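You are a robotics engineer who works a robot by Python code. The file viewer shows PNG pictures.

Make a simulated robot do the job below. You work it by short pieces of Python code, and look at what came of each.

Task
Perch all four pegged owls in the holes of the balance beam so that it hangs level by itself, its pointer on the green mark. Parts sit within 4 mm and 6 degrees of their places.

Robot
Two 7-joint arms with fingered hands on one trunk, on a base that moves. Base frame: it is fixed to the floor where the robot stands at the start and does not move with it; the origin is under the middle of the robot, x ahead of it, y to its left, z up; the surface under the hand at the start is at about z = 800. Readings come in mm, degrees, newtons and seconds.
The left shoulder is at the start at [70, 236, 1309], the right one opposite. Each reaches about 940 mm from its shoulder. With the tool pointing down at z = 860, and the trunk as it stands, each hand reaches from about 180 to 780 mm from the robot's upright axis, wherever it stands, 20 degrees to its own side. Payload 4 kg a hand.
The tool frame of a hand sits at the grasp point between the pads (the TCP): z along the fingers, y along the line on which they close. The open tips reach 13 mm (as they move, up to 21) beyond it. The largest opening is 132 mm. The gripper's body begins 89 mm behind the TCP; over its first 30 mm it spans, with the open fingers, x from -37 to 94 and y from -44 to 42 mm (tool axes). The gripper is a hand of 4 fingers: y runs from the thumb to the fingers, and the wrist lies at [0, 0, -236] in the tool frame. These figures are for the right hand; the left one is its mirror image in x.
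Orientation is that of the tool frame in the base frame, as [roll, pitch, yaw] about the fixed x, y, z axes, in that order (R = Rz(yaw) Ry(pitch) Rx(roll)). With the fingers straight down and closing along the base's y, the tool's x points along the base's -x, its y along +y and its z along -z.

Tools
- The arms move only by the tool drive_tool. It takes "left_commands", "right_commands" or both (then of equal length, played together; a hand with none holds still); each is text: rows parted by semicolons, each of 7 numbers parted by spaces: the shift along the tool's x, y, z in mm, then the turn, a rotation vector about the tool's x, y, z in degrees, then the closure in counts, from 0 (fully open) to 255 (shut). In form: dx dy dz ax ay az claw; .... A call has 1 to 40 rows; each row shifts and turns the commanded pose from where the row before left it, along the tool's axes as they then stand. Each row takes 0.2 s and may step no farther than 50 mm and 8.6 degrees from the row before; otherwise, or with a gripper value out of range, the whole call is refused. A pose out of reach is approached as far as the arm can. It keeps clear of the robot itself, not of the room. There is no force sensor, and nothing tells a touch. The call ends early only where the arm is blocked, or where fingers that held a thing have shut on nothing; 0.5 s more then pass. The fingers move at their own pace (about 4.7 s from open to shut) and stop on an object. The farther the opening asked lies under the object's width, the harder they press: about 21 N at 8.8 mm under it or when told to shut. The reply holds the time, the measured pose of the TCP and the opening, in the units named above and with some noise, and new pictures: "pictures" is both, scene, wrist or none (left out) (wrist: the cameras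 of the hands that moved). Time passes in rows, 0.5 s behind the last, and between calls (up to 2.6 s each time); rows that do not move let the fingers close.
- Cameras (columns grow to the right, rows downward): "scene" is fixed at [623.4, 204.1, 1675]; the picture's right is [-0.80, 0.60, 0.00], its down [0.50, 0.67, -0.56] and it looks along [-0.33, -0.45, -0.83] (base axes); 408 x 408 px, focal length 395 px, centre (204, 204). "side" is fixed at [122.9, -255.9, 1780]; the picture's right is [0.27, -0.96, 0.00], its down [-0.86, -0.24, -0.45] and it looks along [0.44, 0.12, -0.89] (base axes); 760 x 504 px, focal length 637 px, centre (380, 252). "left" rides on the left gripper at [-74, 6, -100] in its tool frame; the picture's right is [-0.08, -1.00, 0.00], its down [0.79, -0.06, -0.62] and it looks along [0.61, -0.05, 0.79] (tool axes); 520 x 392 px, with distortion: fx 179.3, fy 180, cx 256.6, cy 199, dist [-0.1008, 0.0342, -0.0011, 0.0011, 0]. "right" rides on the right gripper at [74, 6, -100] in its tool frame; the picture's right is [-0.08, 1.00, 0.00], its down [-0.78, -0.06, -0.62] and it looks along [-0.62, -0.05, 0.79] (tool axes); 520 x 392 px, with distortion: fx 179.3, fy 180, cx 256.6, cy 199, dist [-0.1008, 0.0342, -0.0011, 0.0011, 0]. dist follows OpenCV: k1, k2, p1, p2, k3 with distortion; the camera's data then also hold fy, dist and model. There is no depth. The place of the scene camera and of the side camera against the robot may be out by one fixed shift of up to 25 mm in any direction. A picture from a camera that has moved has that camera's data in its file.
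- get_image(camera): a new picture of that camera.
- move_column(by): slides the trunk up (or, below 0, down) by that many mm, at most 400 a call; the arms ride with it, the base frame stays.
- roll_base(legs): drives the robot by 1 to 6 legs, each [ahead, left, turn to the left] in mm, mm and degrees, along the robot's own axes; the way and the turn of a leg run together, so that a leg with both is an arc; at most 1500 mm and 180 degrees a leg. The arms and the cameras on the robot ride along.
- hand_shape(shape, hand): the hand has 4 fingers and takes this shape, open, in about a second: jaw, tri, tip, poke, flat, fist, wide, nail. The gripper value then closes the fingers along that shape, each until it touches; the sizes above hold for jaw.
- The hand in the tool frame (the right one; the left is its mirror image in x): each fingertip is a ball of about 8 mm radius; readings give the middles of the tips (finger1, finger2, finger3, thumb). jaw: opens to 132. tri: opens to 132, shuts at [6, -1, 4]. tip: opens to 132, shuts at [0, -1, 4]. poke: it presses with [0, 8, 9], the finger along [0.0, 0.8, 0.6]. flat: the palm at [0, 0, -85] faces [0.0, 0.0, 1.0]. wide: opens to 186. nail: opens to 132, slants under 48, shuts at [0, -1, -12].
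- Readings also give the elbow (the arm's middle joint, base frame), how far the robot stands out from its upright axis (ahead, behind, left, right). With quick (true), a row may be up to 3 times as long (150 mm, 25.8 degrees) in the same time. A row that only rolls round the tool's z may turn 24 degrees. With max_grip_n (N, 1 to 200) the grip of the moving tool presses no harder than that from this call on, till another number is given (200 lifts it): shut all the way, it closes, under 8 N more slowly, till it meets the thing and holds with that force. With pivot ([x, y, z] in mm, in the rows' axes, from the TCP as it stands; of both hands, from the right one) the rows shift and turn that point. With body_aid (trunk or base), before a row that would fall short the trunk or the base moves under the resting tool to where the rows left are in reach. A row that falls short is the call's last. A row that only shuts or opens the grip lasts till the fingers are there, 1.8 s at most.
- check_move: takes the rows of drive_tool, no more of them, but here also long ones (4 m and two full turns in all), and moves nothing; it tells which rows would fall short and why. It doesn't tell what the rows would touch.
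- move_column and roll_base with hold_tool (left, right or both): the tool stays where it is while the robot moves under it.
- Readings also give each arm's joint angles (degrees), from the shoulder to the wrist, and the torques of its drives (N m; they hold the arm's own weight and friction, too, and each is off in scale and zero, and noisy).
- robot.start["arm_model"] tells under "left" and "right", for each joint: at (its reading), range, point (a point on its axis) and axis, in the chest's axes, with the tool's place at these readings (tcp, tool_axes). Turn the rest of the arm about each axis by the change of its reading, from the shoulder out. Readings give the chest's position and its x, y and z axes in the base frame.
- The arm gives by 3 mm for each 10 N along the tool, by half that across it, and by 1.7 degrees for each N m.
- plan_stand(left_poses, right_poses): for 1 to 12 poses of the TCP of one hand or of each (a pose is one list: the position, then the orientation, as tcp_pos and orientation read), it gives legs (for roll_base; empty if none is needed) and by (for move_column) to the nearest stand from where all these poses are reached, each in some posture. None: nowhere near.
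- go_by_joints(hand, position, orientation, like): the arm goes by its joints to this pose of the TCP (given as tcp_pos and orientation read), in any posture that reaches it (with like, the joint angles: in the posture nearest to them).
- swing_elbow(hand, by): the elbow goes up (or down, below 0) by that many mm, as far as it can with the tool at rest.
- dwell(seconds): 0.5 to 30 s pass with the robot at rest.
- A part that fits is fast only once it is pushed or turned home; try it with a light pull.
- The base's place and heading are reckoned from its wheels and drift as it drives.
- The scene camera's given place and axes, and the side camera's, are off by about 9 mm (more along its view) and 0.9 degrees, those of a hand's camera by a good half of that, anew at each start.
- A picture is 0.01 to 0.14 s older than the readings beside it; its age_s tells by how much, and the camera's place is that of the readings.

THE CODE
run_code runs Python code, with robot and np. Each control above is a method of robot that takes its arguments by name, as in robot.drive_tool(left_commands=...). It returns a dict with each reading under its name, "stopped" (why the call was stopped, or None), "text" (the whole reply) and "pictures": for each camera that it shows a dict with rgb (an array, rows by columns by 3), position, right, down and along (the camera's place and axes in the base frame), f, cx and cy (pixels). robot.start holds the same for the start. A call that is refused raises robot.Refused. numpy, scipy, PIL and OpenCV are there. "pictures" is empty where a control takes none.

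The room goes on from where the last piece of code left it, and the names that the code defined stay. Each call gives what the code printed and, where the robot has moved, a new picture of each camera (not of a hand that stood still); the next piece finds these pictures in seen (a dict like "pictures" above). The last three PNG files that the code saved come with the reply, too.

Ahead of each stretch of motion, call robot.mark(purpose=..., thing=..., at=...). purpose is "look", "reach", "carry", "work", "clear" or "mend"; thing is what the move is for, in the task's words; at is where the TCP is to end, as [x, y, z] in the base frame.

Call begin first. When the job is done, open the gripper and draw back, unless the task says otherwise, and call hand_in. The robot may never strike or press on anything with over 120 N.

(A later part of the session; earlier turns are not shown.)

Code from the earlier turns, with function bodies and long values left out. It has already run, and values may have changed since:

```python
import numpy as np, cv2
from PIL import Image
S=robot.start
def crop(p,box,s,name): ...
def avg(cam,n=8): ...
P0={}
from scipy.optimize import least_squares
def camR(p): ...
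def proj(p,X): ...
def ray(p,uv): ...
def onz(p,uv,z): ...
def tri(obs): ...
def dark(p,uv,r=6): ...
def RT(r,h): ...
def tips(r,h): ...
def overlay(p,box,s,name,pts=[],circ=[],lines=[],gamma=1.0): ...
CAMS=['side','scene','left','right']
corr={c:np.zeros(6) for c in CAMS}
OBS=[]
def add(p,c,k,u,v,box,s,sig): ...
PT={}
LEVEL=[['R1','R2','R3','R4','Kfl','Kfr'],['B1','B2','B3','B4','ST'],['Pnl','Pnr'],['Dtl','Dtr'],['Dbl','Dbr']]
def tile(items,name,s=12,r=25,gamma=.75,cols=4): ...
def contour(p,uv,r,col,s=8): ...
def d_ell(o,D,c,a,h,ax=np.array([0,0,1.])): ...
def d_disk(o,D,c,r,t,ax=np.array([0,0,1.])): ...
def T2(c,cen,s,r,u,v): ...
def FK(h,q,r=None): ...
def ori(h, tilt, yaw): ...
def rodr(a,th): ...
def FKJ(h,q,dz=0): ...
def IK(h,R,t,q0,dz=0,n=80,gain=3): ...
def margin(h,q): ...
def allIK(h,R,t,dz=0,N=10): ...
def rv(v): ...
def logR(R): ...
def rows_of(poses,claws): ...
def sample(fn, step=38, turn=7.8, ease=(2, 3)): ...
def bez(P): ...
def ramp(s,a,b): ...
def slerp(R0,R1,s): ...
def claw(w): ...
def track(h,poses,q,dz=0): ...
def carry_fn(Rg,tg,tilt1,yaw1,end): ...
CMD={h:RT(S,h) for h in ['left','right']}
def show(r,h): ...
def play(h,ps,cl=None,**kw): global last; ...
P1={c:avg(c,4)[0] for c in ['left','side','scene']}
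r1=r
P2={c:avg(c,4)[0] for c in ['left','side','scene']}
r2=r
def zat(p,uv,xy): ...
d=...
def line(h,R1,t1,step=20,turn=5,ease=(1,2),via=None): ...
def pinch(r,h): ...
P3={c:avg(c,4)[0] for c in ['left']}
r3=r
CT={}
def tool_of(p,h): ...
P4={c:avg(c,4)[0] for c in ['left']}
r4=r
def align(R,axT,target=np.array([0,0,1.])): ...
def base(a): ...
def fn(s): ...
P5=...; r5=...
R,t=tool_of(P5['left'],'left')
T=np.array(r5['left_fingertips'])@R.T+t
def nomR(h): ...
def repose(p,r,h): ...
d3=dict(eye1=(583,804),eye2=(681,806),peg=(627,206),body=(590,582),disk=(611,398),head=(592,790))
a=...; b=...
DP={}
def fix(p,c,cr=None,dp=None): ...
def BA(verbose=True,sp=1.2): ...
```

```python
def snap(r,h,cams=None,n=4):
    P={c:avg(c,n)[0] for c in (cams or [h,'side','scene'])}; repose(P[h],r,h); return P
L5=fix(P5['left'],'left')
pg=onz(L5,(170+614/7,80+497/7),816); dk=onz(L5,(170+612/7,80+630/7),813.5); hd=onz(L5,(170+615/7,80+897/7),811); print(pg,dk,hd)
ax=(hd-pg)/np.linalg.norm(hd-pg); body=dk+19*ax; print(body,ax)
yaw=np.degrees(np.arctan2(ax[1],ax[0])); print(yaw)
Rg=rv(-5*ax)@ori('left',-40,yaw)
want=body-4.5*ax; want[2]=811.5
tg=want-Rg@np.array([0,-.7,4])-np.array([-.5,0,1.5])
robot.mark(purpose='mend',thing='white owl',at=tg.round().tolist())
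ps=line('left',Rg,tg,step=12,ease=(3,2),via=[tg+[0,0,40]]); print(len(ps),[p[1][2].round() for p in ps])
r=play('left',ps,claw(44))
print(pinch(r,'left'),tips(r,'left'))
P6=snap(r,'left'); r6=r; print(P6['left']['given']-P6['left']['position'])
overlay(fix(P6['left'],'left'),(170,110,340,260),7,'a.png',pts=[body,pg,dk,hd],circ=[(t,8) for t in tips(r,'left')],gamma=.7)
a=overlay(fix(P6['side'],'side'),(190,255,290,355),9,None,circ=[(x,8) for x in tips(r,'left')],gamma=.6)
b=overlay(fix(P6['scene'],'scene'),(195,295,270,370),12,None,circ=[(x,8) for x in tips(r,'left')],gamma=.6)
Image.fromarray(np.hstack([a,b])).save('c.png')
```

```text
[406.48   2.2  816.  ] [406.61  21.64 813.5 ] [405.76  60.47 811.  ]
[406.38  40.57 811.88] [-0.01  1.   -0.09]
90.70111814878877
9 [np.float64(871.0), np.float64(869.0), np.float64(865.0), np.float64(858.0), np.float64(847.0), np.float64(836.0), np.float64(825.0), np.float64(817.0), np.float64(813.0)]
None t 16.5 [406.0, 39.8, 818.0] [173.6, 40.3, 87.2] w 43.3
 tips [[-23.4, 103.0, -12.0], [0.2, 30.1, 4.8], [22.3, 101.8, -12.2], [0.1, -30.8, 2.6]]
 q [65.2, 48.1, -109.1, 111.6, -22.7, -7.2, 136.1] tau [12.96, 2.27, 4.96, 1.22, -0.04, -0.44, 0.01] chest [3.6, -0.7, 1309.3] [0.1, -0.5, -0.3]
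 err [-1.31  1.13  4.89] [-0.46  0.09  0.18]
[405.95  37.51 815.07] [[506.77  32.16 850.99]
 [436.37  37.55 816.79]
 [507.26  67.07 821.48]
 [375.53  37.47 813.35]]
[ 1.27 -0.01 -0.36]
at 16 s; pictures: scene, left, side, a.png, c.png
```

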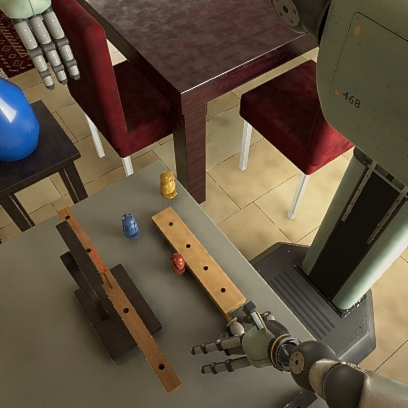

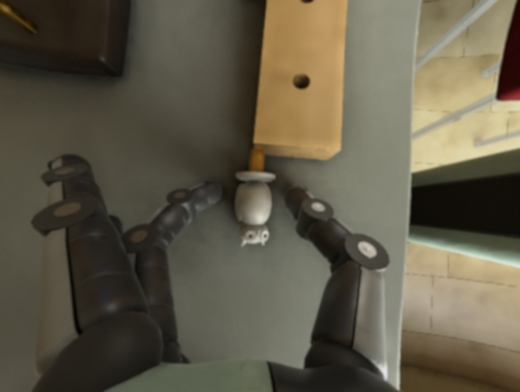

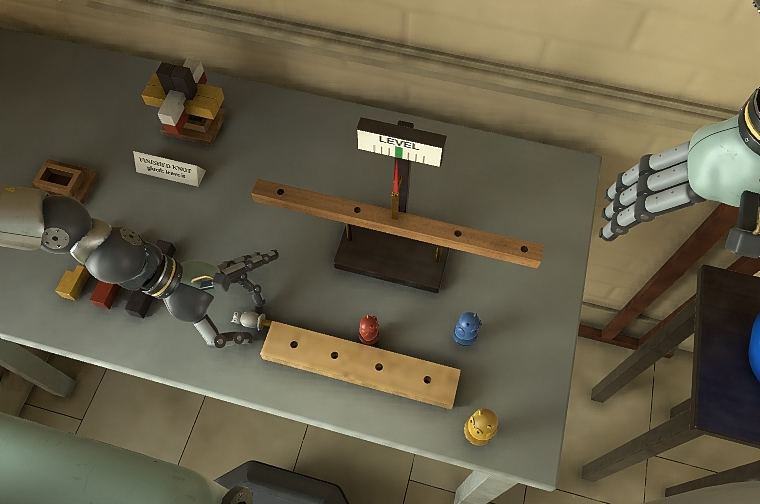

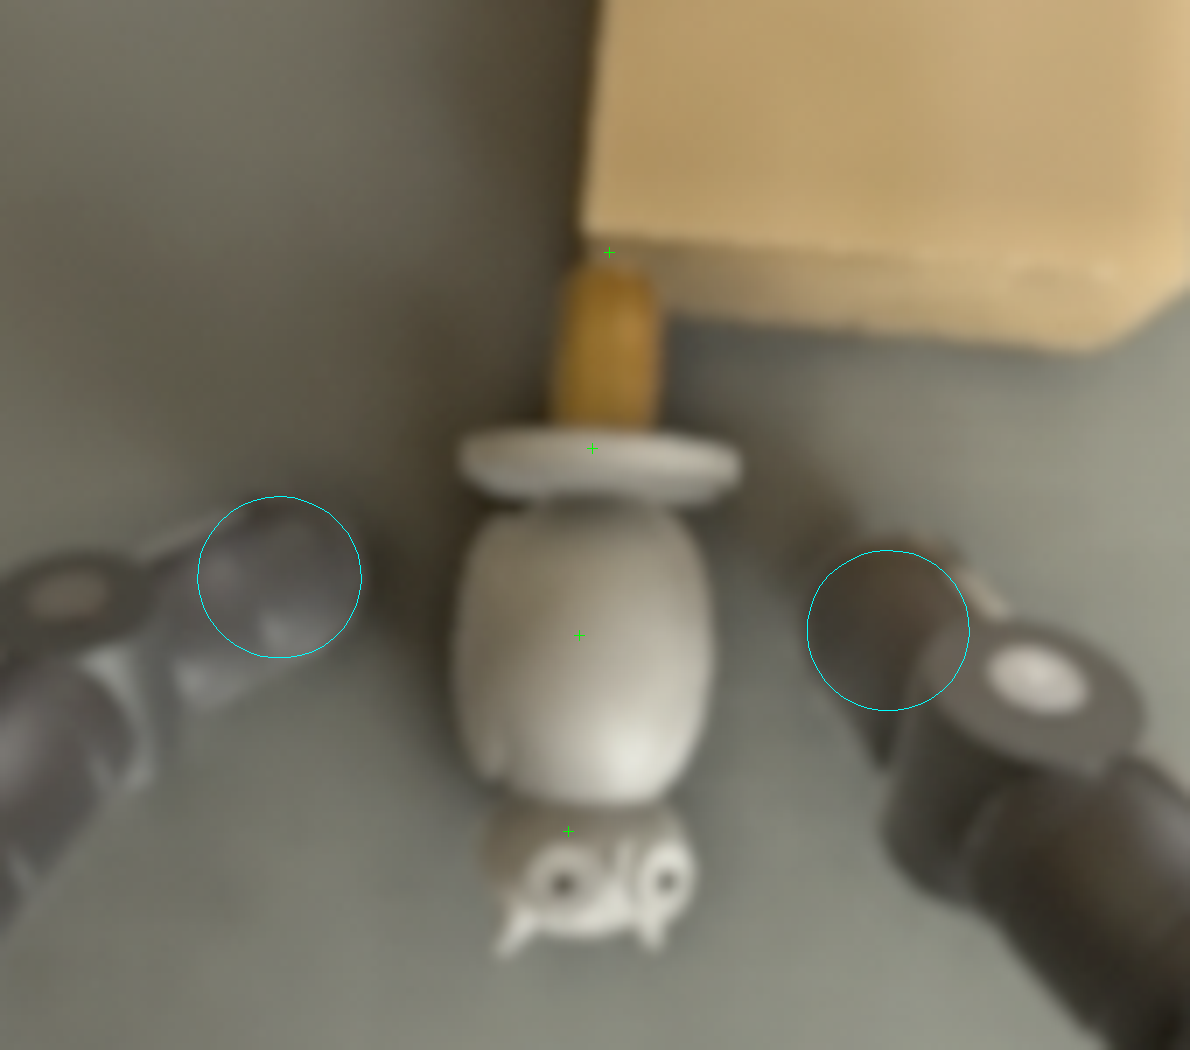

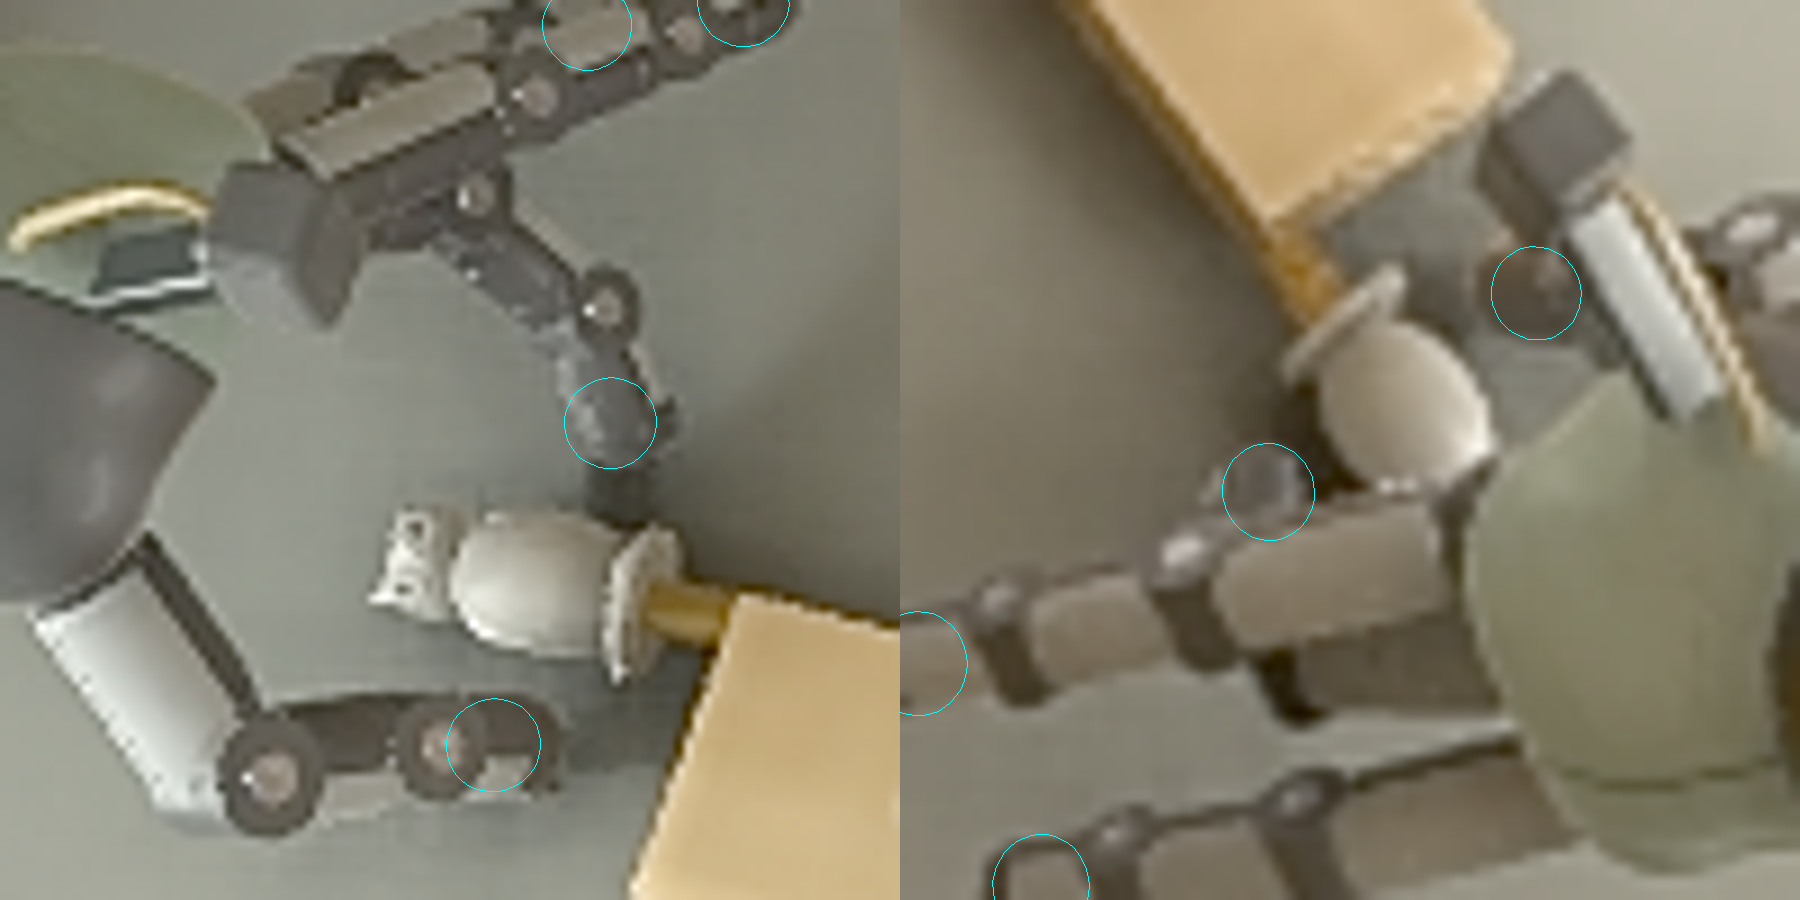

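```python
F6={c:fix(P6[c],c) for c in P6}
for n,(a,b,c) in dict(eye1=((563,884),(415,528),None),eye2=((667,881),(400,585),None),disk=((600,468),(643,605),(445,325)),body=((582,650),(540,583),(505,405)),f2=((278,590),(615,430),(365,490)),th=((890,617),(517,743),(625,282))).items():
    ob=[(F6['left'],np.array([170,110])+np.array(a)/7),(F6['side'],np.array([190,255])+np.array(b)/9)]
    if c: ob.append((F6['scene'],np.array([195,295])+np.array(c)/12))
    X,e=tri(ob); R,t=RT(r6,'left'); print(n,X,R.T@(X-t),e)
a=overlay(P4['left'],(130,130,390,290),5,None,gamma=.5); b=overlay(P5['left'],(130,130,390,290),5,None,gamma=.5)
Image.fromarray(np.vstack([a,b])).save('a.png')
```

```text
eye1 [405.4   63.49 823.64] [ 14.37   0.44 -19.66] [array([-0.3, -0.5]), array([-1.4,  0.3])]
eye2 [395.79  62.68 821.57] [ 14.74  -9.33 -18.33] [array([-0.2, -0.5]), array([-1.2,  0.2])]
disk [406.13  22.77 810.71] [-8.25 -0.89 16.56] [array([-0.3, -0.5]), array([-0.7,  0.7]), array([0.4, 0.6])]
body [406.12  41.51 811.56] [ 5.47 -0.39  3.78] [array([-0.1, -0.7]), array([-0.5, -0. ]), array([0.9, 0.9])]
f2 [437.01  38.27 814.42] [ 2.31 30.55  6.19] [array([ 0.4, -0.6]), array([-0.5, -0.7]), array([0.2, 0.9])]
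th [375.69  35.62 813.34] [ -1.3  -30.68   3.82] [array([-0.4, -0.7]), array([-1.5,  0.5]), array([0.3, 0.3])]
at 16 s; pictures: a.png
```

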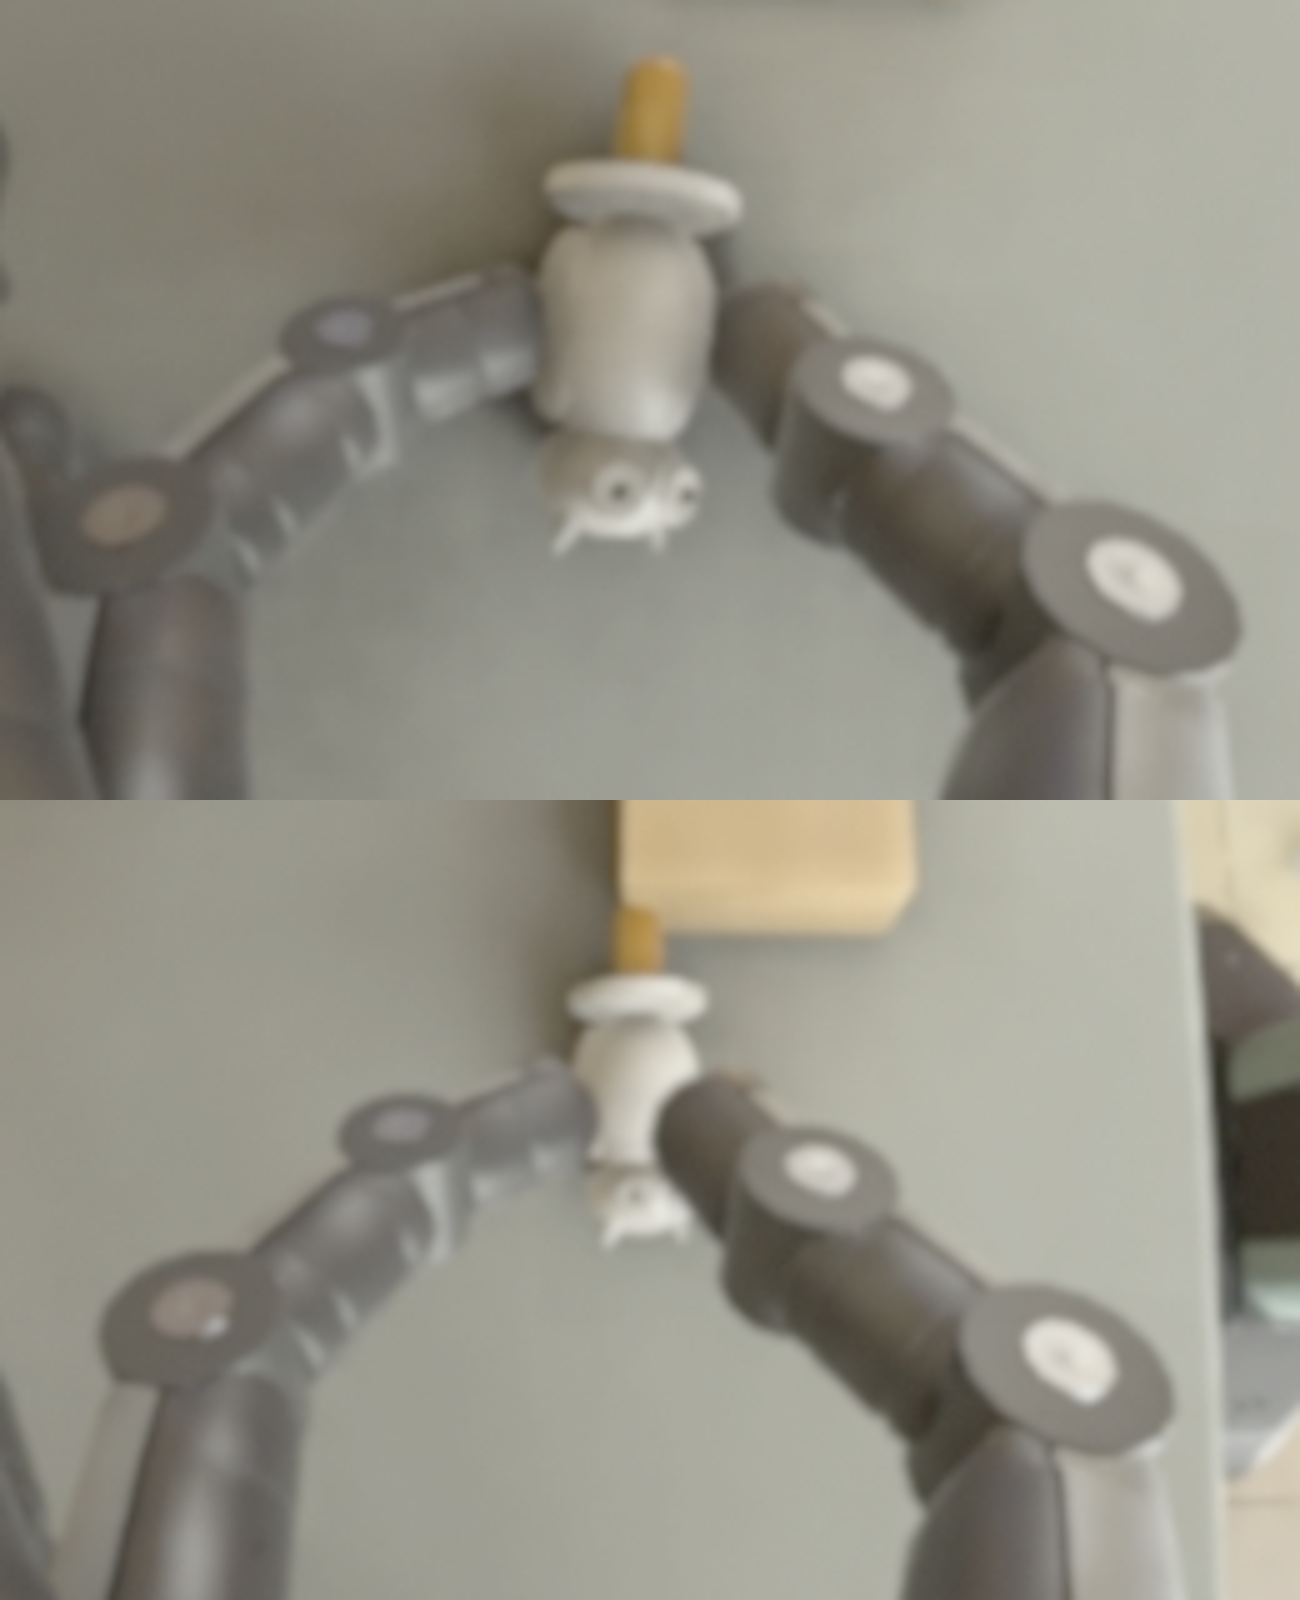

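```python
Ra,ta=CMD['left']; th=ta+Ra@np.array([0,-30.8,3]); D=rv([0,2.5,0])
Rb=D@Ra; tb=th+D@(ta-th)+np.array([.5,1.2,3.6])
r=play('left',[CMD['left'],(Rb,tb),(Rb,tb),(Rb,tb),(Rb,tb),(Rb,tb)],[claw(38),255,255,255,255],max_grip_n=4)
print(pinch(r,'left'),tips(r,'left'))
P7=snap(r,'left'); r7=r
def views(P,r,h,bl,bs,bc,pts=[],lines=[],circ=True):
    ci=[(t,8) for t in tips(r,h)] if circ else []
    overlay(fix(P[h],h),bl,1190/(bl[2]-bl[0]),'a.png',pts=pts,circ=ci,lines=lines,gamma=.7)
    a=overlay(fix(P['side'],'side'),(bs[0],bs[1],bs[0]+100,bs[1]+100),9,None,circ=ci,pts=pts,lines=lines,gamma=.6)
    b=overlay(fix(P['scene'],'scene'),(bc[0],bc[1],bc[0]+75,bc[1]+75),12,None,circ=ci,pts=pts,lines=lines,gamma=.6)
    Image.fromarray(np.hstack([a,b])).save('c.png')
views(P7,r,'left',(170,110,340,260),(190,255),(195,295))
```

```text
None t 19.1 [407.9, 40.2, 816.5] [176.6, 39.9, 89.2] w 18.6
 tips [[-22.6, 88.9, -1.6], [-0.4, 14.9, 4.9], [22.3, 88.9, -1.9], [0.0, -21.4, 3.4]]
 q [66.7, 47.4, -109.9, 110.5, -24.1, -5.1, 138.5] tau [14.75, 3.29, 6.44, 3.15, 0.77, 0.21, 0.14] chest [3.8, -0.2, 1309.8] [0.1, -0.5, -0.3]
 err [-0.1   0.33  1.12] [ 0.02 -0.13  0.26]
[404.86  37.31 813.3 ] [[496.36  26.03 836.27]
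 [423.02  37.11 813.68]
 [496.83  60.67 807.7 ]
 [386.7   37.5  812.92]]
at 19 s; pictures: scene, left, side, a.png, c.png
```

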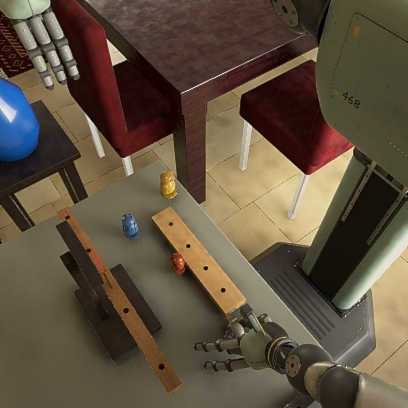

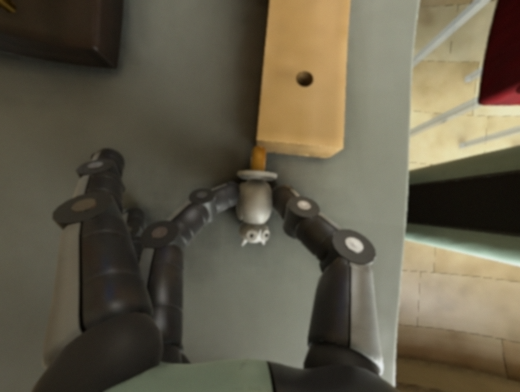

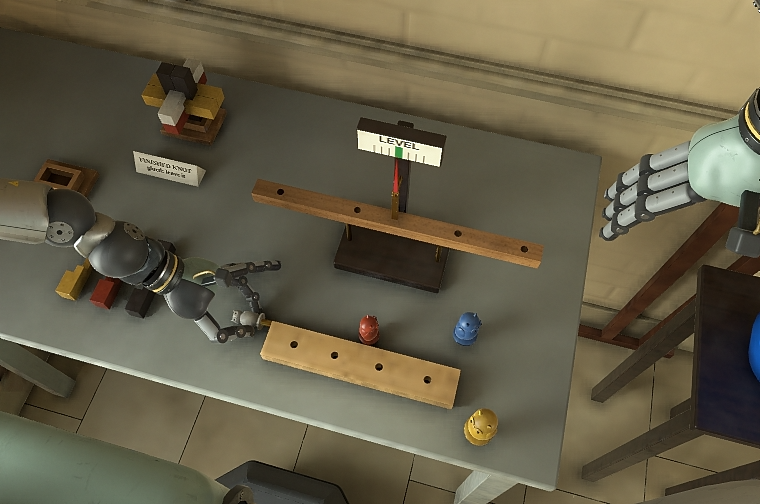

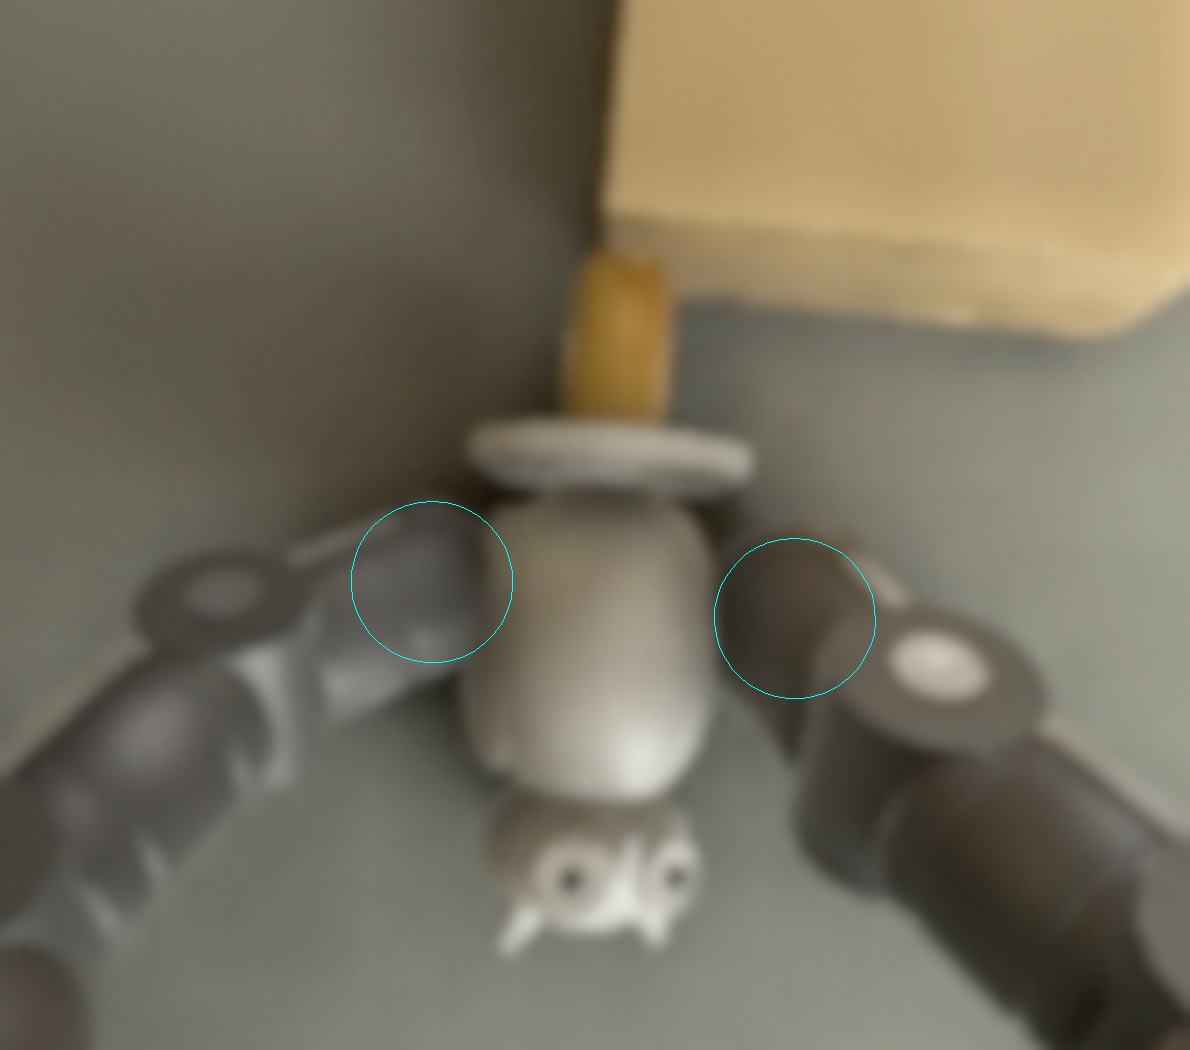

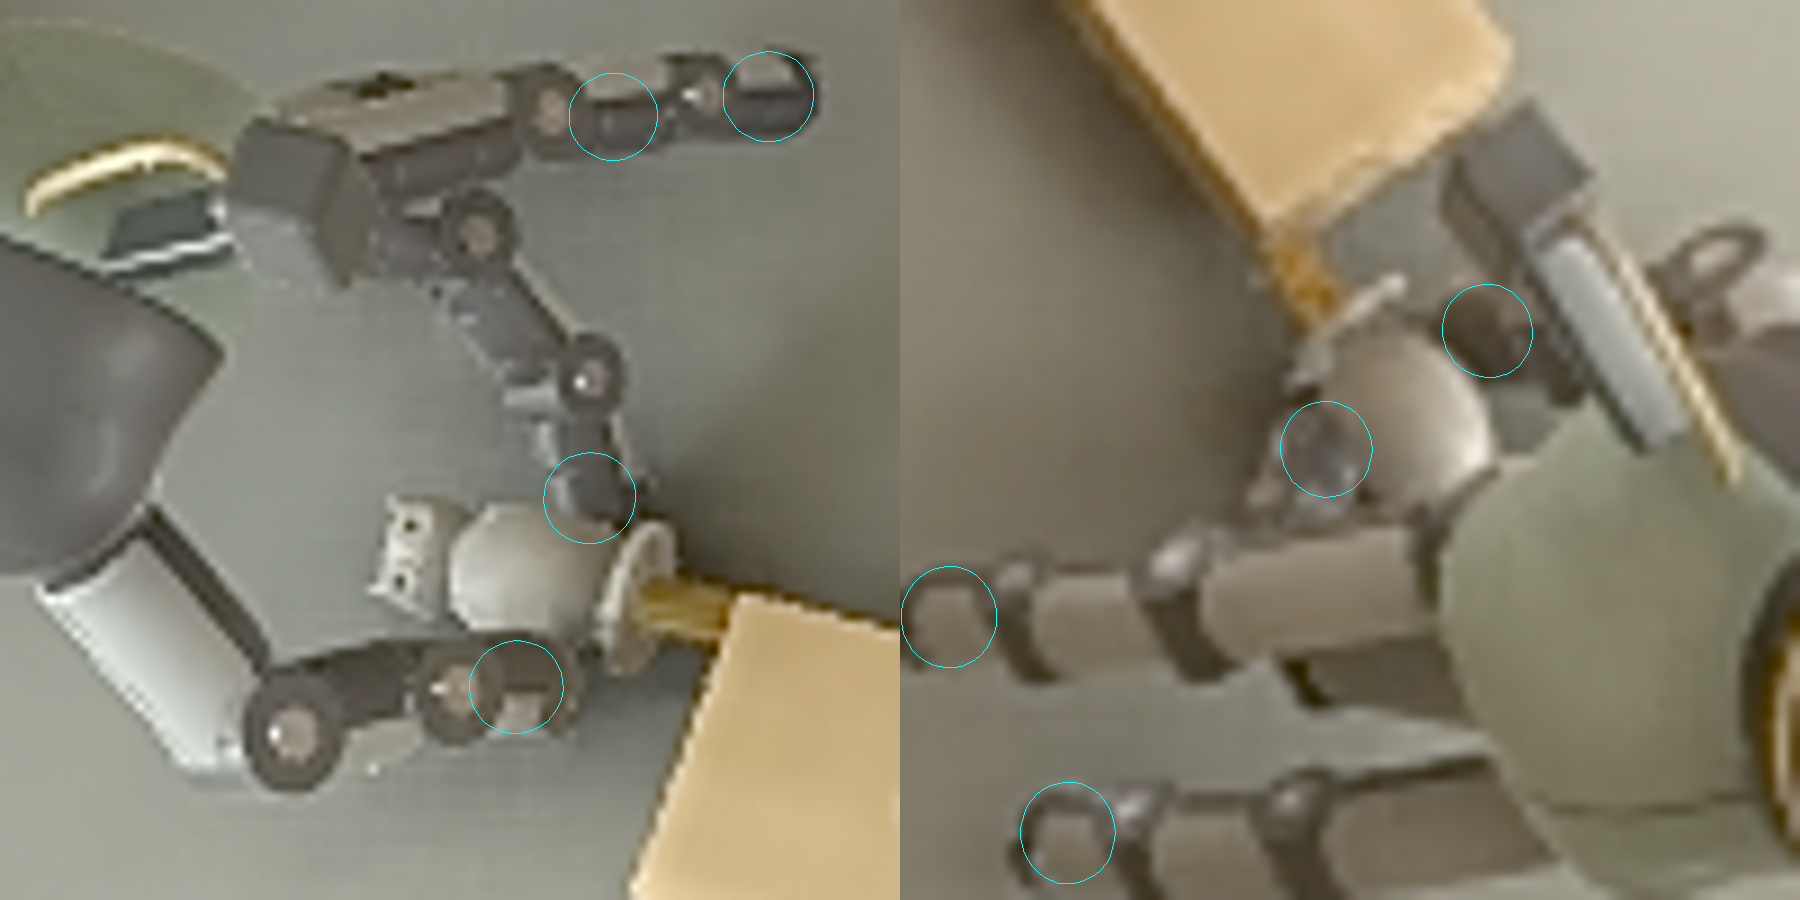

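```python
robot.mark(purpose='carry',thing='white owl',at=[580,-343,943])
Ra,ta=CMD['left']
r=play('left',[CMD['left']]+[(Ra,ta+[0,z*.08,z]) for z in [3,9,17,25,33,40,44]],255)
P8=snap(r,'left'); r8=r
views(P8,r,'left',(170,110,340,260),(190,245),(195,290))
```

```text
None t 21.0 [408.0, 44.0, 858.0] [176.7, 39.9, 89.2] w 17.9
 tips [[-23.5, 89.4, -2.5], [-0.4, 14.9, 4.9], [23.2, 90.2, -3.2], [-0.7, -21.4, 3.5]]
 q [70.4, 50.6, -107.4, 116.2, -28.8, -5.3, 142.3] tau [15.72, 2.54, 7.92, 3.44, 1.12, 0.66, 0.14] chest [4.1, -0.1, 1309.8] [0.1, -0.5, -0.3]
 err [ 0.    0.61 -1.38] [ 0.02 -0.05  0.19]
at 21 s; pictures: scene, left, side, a.png, c.png
```

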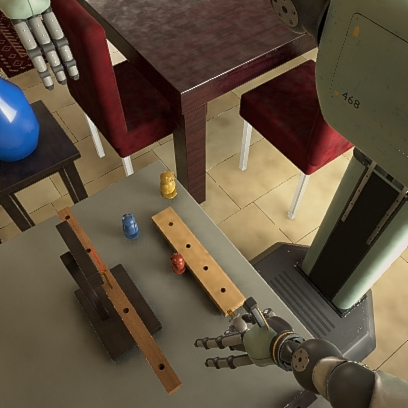

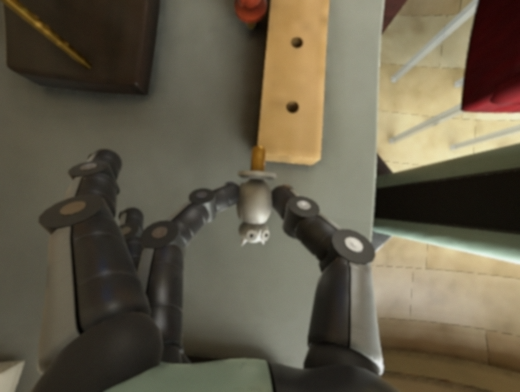

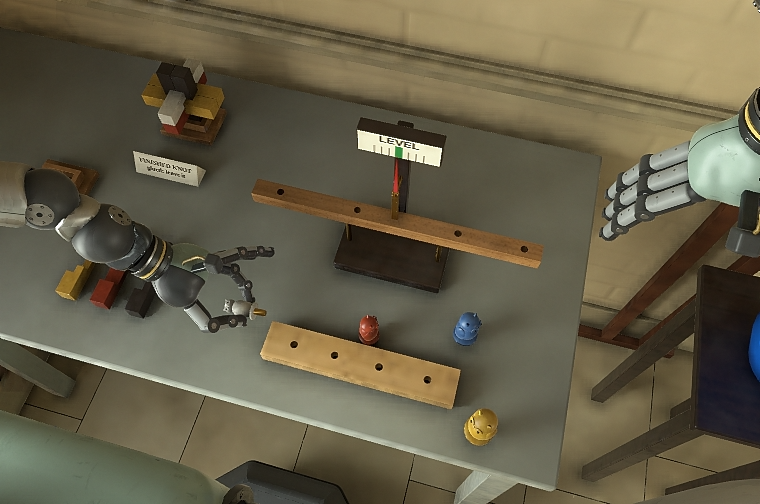

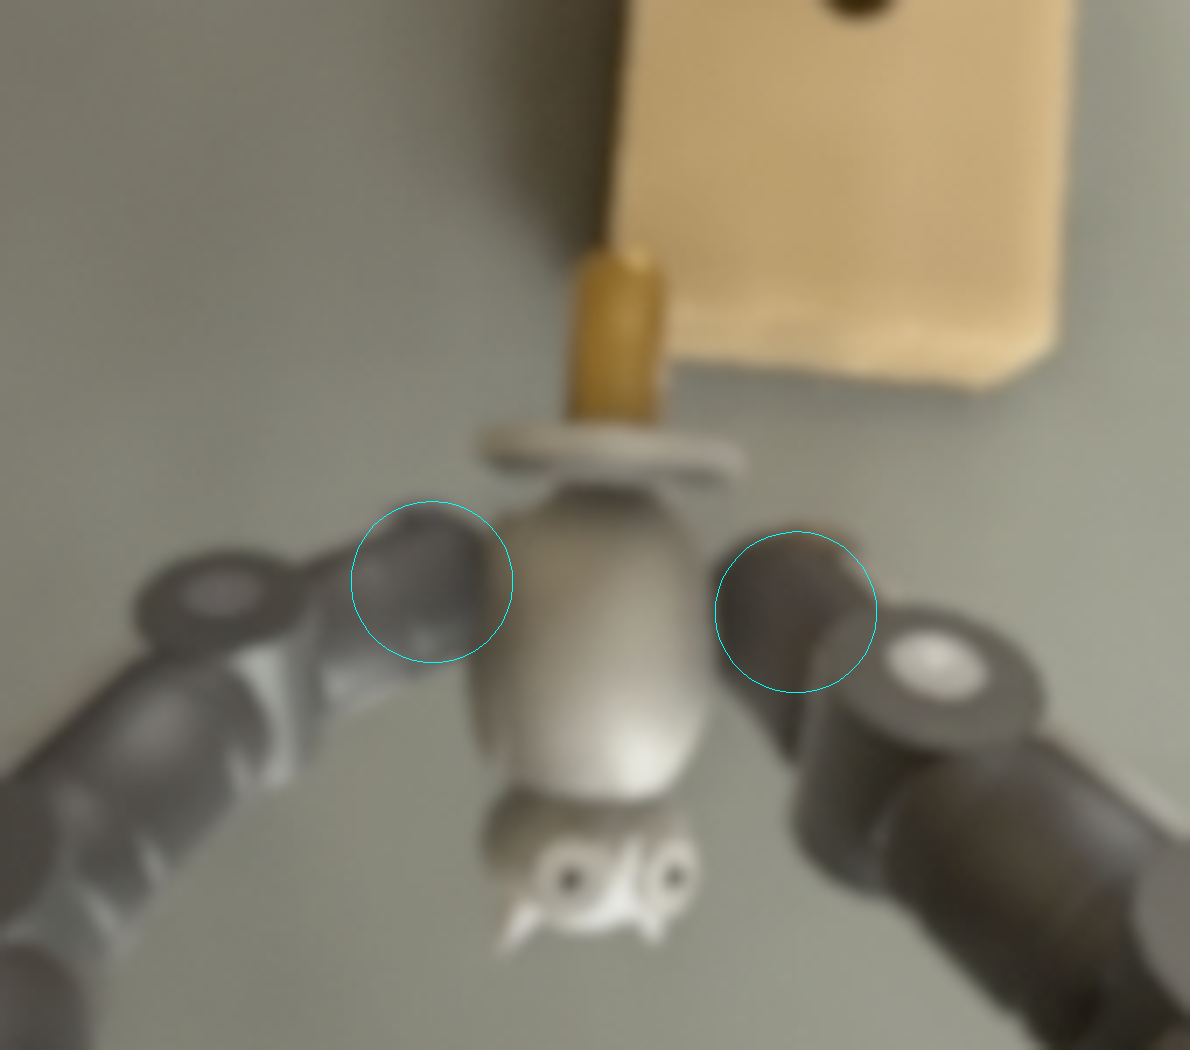

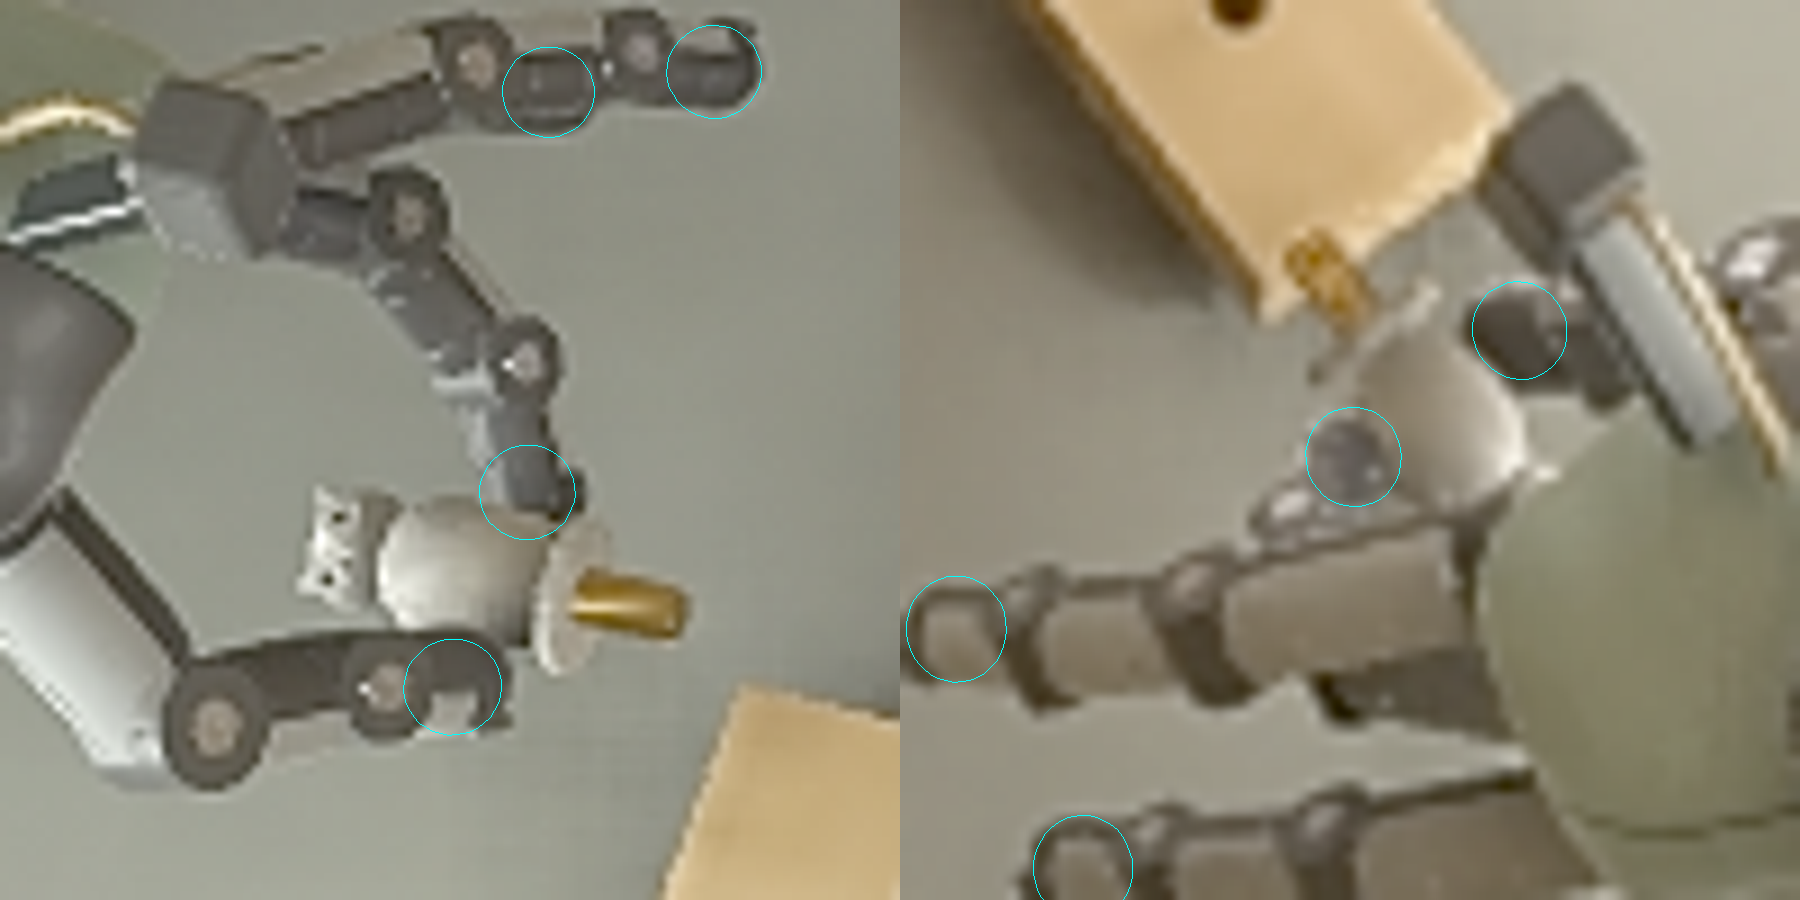

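```python
L7=fix(P7['left'],'left'); Rm,tm=RT(r7,'left')
def cv(u,v,box=(170,110),s=7): return np.array([box[0]+u/s,box[1]+v/s])
pg=onz(L7,cv(624,252),815.7); dk=onz(L7,cv(611,456),814); hd=onz(L7,cv(585,850),810.7); print(pg,dk,hd)
axT=Rm.T@(hd-pg); axT/=np.linalg.norm(axT); pegT=Rm.T@(pg-tm); print(axT,pegT)
tl1=np.degrees(np.arctan2(axT[0],-axT[2])); print(tl1)
Re=align(ori('left',tl1,-60),axT); te=PT['B4']+[0,0,14]-Re@pegT
Ra,ta=CMD['left']
pos=bez([ta,ta+[0,0,170],(430,-130,1050),te+[-40,40,60],te])
def base(a): return ori('left',40+(tl1-40)*a,-90+30*a)@rv([0,0,-180*(1-a)])
e0=logR(Ra@base(0).T); e1=logR(Re@base(1).T); print(e0,e1)
def fn(s):
    a=ramp(s,.02,.93); return rv(e0*(1-a)+e1*a)@base(a),pos(s)
ps=sample(fn,turn=8,ease=(3,4)); print(len(ps))
key=np.array([[-23,95,-2],[23,95,-2],[-90,6,-100],[0,-60,-45],[0,0,-236]])
for R,t in ps[::2]: print(t.round(),(key@R.T+t).round().tolist())
ck=robot.check_move(left_commands=rows_of(ps,255))['text']; print(ck)
```

```text
[406.91   2.91 815.7 ] [406.41  23.07 814.  ] [405.56  62.56 810.7 ]
[ 0.82 -0.   -0.58] [-28.11  -1.93  24.47]
54.83935908530696
[ 0.06 -2.48  1.13] [ 0.06 -0.11  0.  ]
26
[408.  43. 859.] [[503.0, 29.0, 880.0], [503.0, 64.0, 850.0], [408.0, 39.0, 994.0], [346.0, 71.0, 891.0], [397.0, 195.0, 1040.0]]
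[408.  42. 884.] [[501.0, 24.0, 908.0], [504.0, 59.0, 879.0], [403.0, 38.0, 1018.0], [346.0, 72.0, 913.0], [396.0, 194.0, 1064.0]]
[410.  30. 927.] [[493.0, -2.0, 967.0], [507.0, 32.0, 939.0], [381.0, 30.0, 1059.0], [350.0, 71.0, 946.0], [392.0, 186.0, 1104.0]]
[416.   5. 966.] [[482.0, -41.0, 1021.0], [507.0, -11.0, 997.0], [361.0, 12.0, 1088.0], [361.0, 56.0, 972.0], [390.0, 165.0, 1137.0]]
[425. -30. 993.] [[469.0, -87.0, 1060.0], [503.0, -61.0, 1042.0], [347.0, -13.0, 1102.0], [379.0, 29.0, 990.0], [391.0, 132.0, 1161.0]]
[ 438.  -73. 1012.] [[457.0, -136.0, 1084.0], [498.0, -117.0, 1075.0], [342.0, -43.0, 1103.0], [404.0, -6.0, 1001.0], [396.0, 93.0, 1175.0]]
[ 454. -119. 1023.] [[447.0, -186.0, 1094.0], [492.0, -173.0, 1095.0], [347.0, -76.0, 1092.0], [435.0, -48.0, 1009.0], [404.0, 48.0, 1182.0]]
[ 474. -167. 1027.] [[441.0, -234.0, 1091.0], [486.0, -229.0, 1102.0], [362.0, -110.0, 1075.0], [469.0, -93.0, 1014.0], [415.0, 2.0, 1181.0]]
[ 496. -214. 1026.] [[441.0, -277.0, 1076.0], [482.0, -280.0, 1097.0], [385.0, -142.0, 1052.0], [504.0, -140.0, 1017.0], [428.0, -45.0, 1176.0]]
[ 519. -257. 1019.] [[446.0, -315.0, 1051.0], [481.0, -324.0, 1080.0], [415.0, -171.0, 1027.0], [539.0, -185.0, 1019.0], [442.0, -88.0, 1165.0]]
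[ 541. -295. 1009.] [[457.0, -343.0, 1018.0], [482.0, -359.0, 1053.0], [450.0, -196.0, 1002.0], [570.0, -226.0, 1019.0], [455.0, -126.0, 1150.0]]
[ 560. -322.  995.] [[471.0, -360.0, 984.0], [487.0, -381.0, 1021.0], [483.0, -212.0, 981.0], [593.0, -258.0, 1018.0], [466.0, -154.0, 1132.0]]
[ 574. -339.  980.] [[485.0, -374.0, 963.0], [498.0, -397.0, 1000.0], [502.0, -227.0, 964.0], [608.0, -277.0, 1006.0], [478.0, -172.0, 1116.0]]
every row is in reach
left fingertips at the last pose, as now bent (base frame): [[493.0, -373.0, 957.0], [568.0, -353.0, 971.0], [506.0, -396.0, 994.0], [599.0, -334.0, 972.0]]
at 21 s; pictures: scene, side
```

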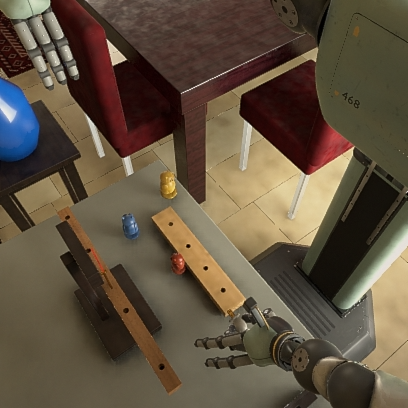

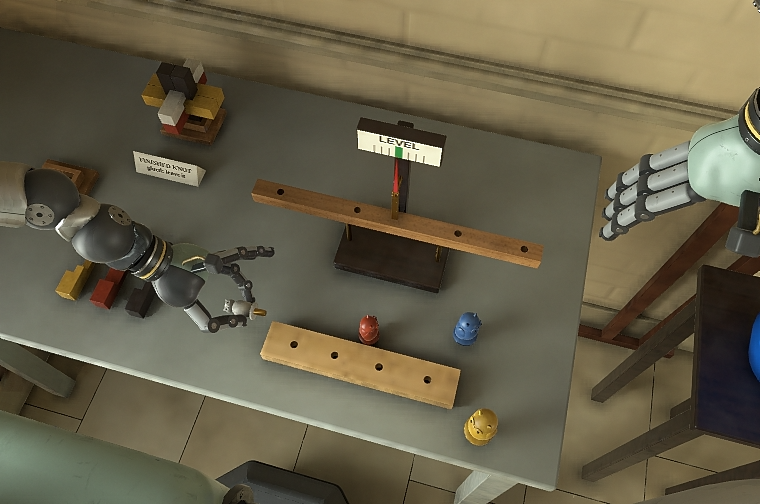

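```python
r=play('left',ps,255)
P9=snap(r,'left',CAMS); r9=r; repose(P9['right'],r,'right'); print(P9['left']['given']-P9['left']['position'])
def ring(c,rad,ax=np.array([0,0,1.])):
    a=np.cross(ax,[1,0,0.]);a/=np.linalg.norm(a);b=np.cross(ax,a);th=np.linspace(0,2*np.pi,40); return c+rad*(np.outer(np.cos(th),a)+np.outer(np.sin(th),b))
def owl_lines(pg,ax,rd): return [ring(pg,3.5,ax),ring(pg+2*ax,5,ax),ring(pg+18.5*ax,rd,ax),np.array([pg,pg+ax*70])]
R,t=RT(r,'left'); Ls=owl_lines(t+R@pegT,R@axT,14)+[ring(PT['B4'],6),ring(PT['B3'],6)]
views(P9,r,'left',(170,90,340,260),(475,180),(25,165),lines=Ls,circ=False)
overlay(fix(P9['right'],'right'),(275,110,365,190),11,'b.png',lines=Ls,gamma=.7)
```

```text
None t 27.2 [578.6, -340.4, 974.8] [-179.6, -54.9, -60.3] w 17.9
 tips [[-23.5, 89.4, -2.5], [-0.4, 14.9, 4.9], [23.2, 90.2, -3.2], [-0.7, -21.4, 3.5]]
 q [88.2, -12.4, -118.0, 71.3, -12.8, -16.8, 20.9] tau [21.24, -0.44, 9.07, -1.87, 1.71, -0.1, 0.2] chest [4.7, -2.6, 1307.2] [0.1, -0.5, -0.3]
 err [ 0.59  2.79 -0.47] [-0.   -0.12  0.03]
[ 1.32 -2.18 -0.73]
at 27 s; pictures: scene, left, side, a.png, c.png, b.png
```

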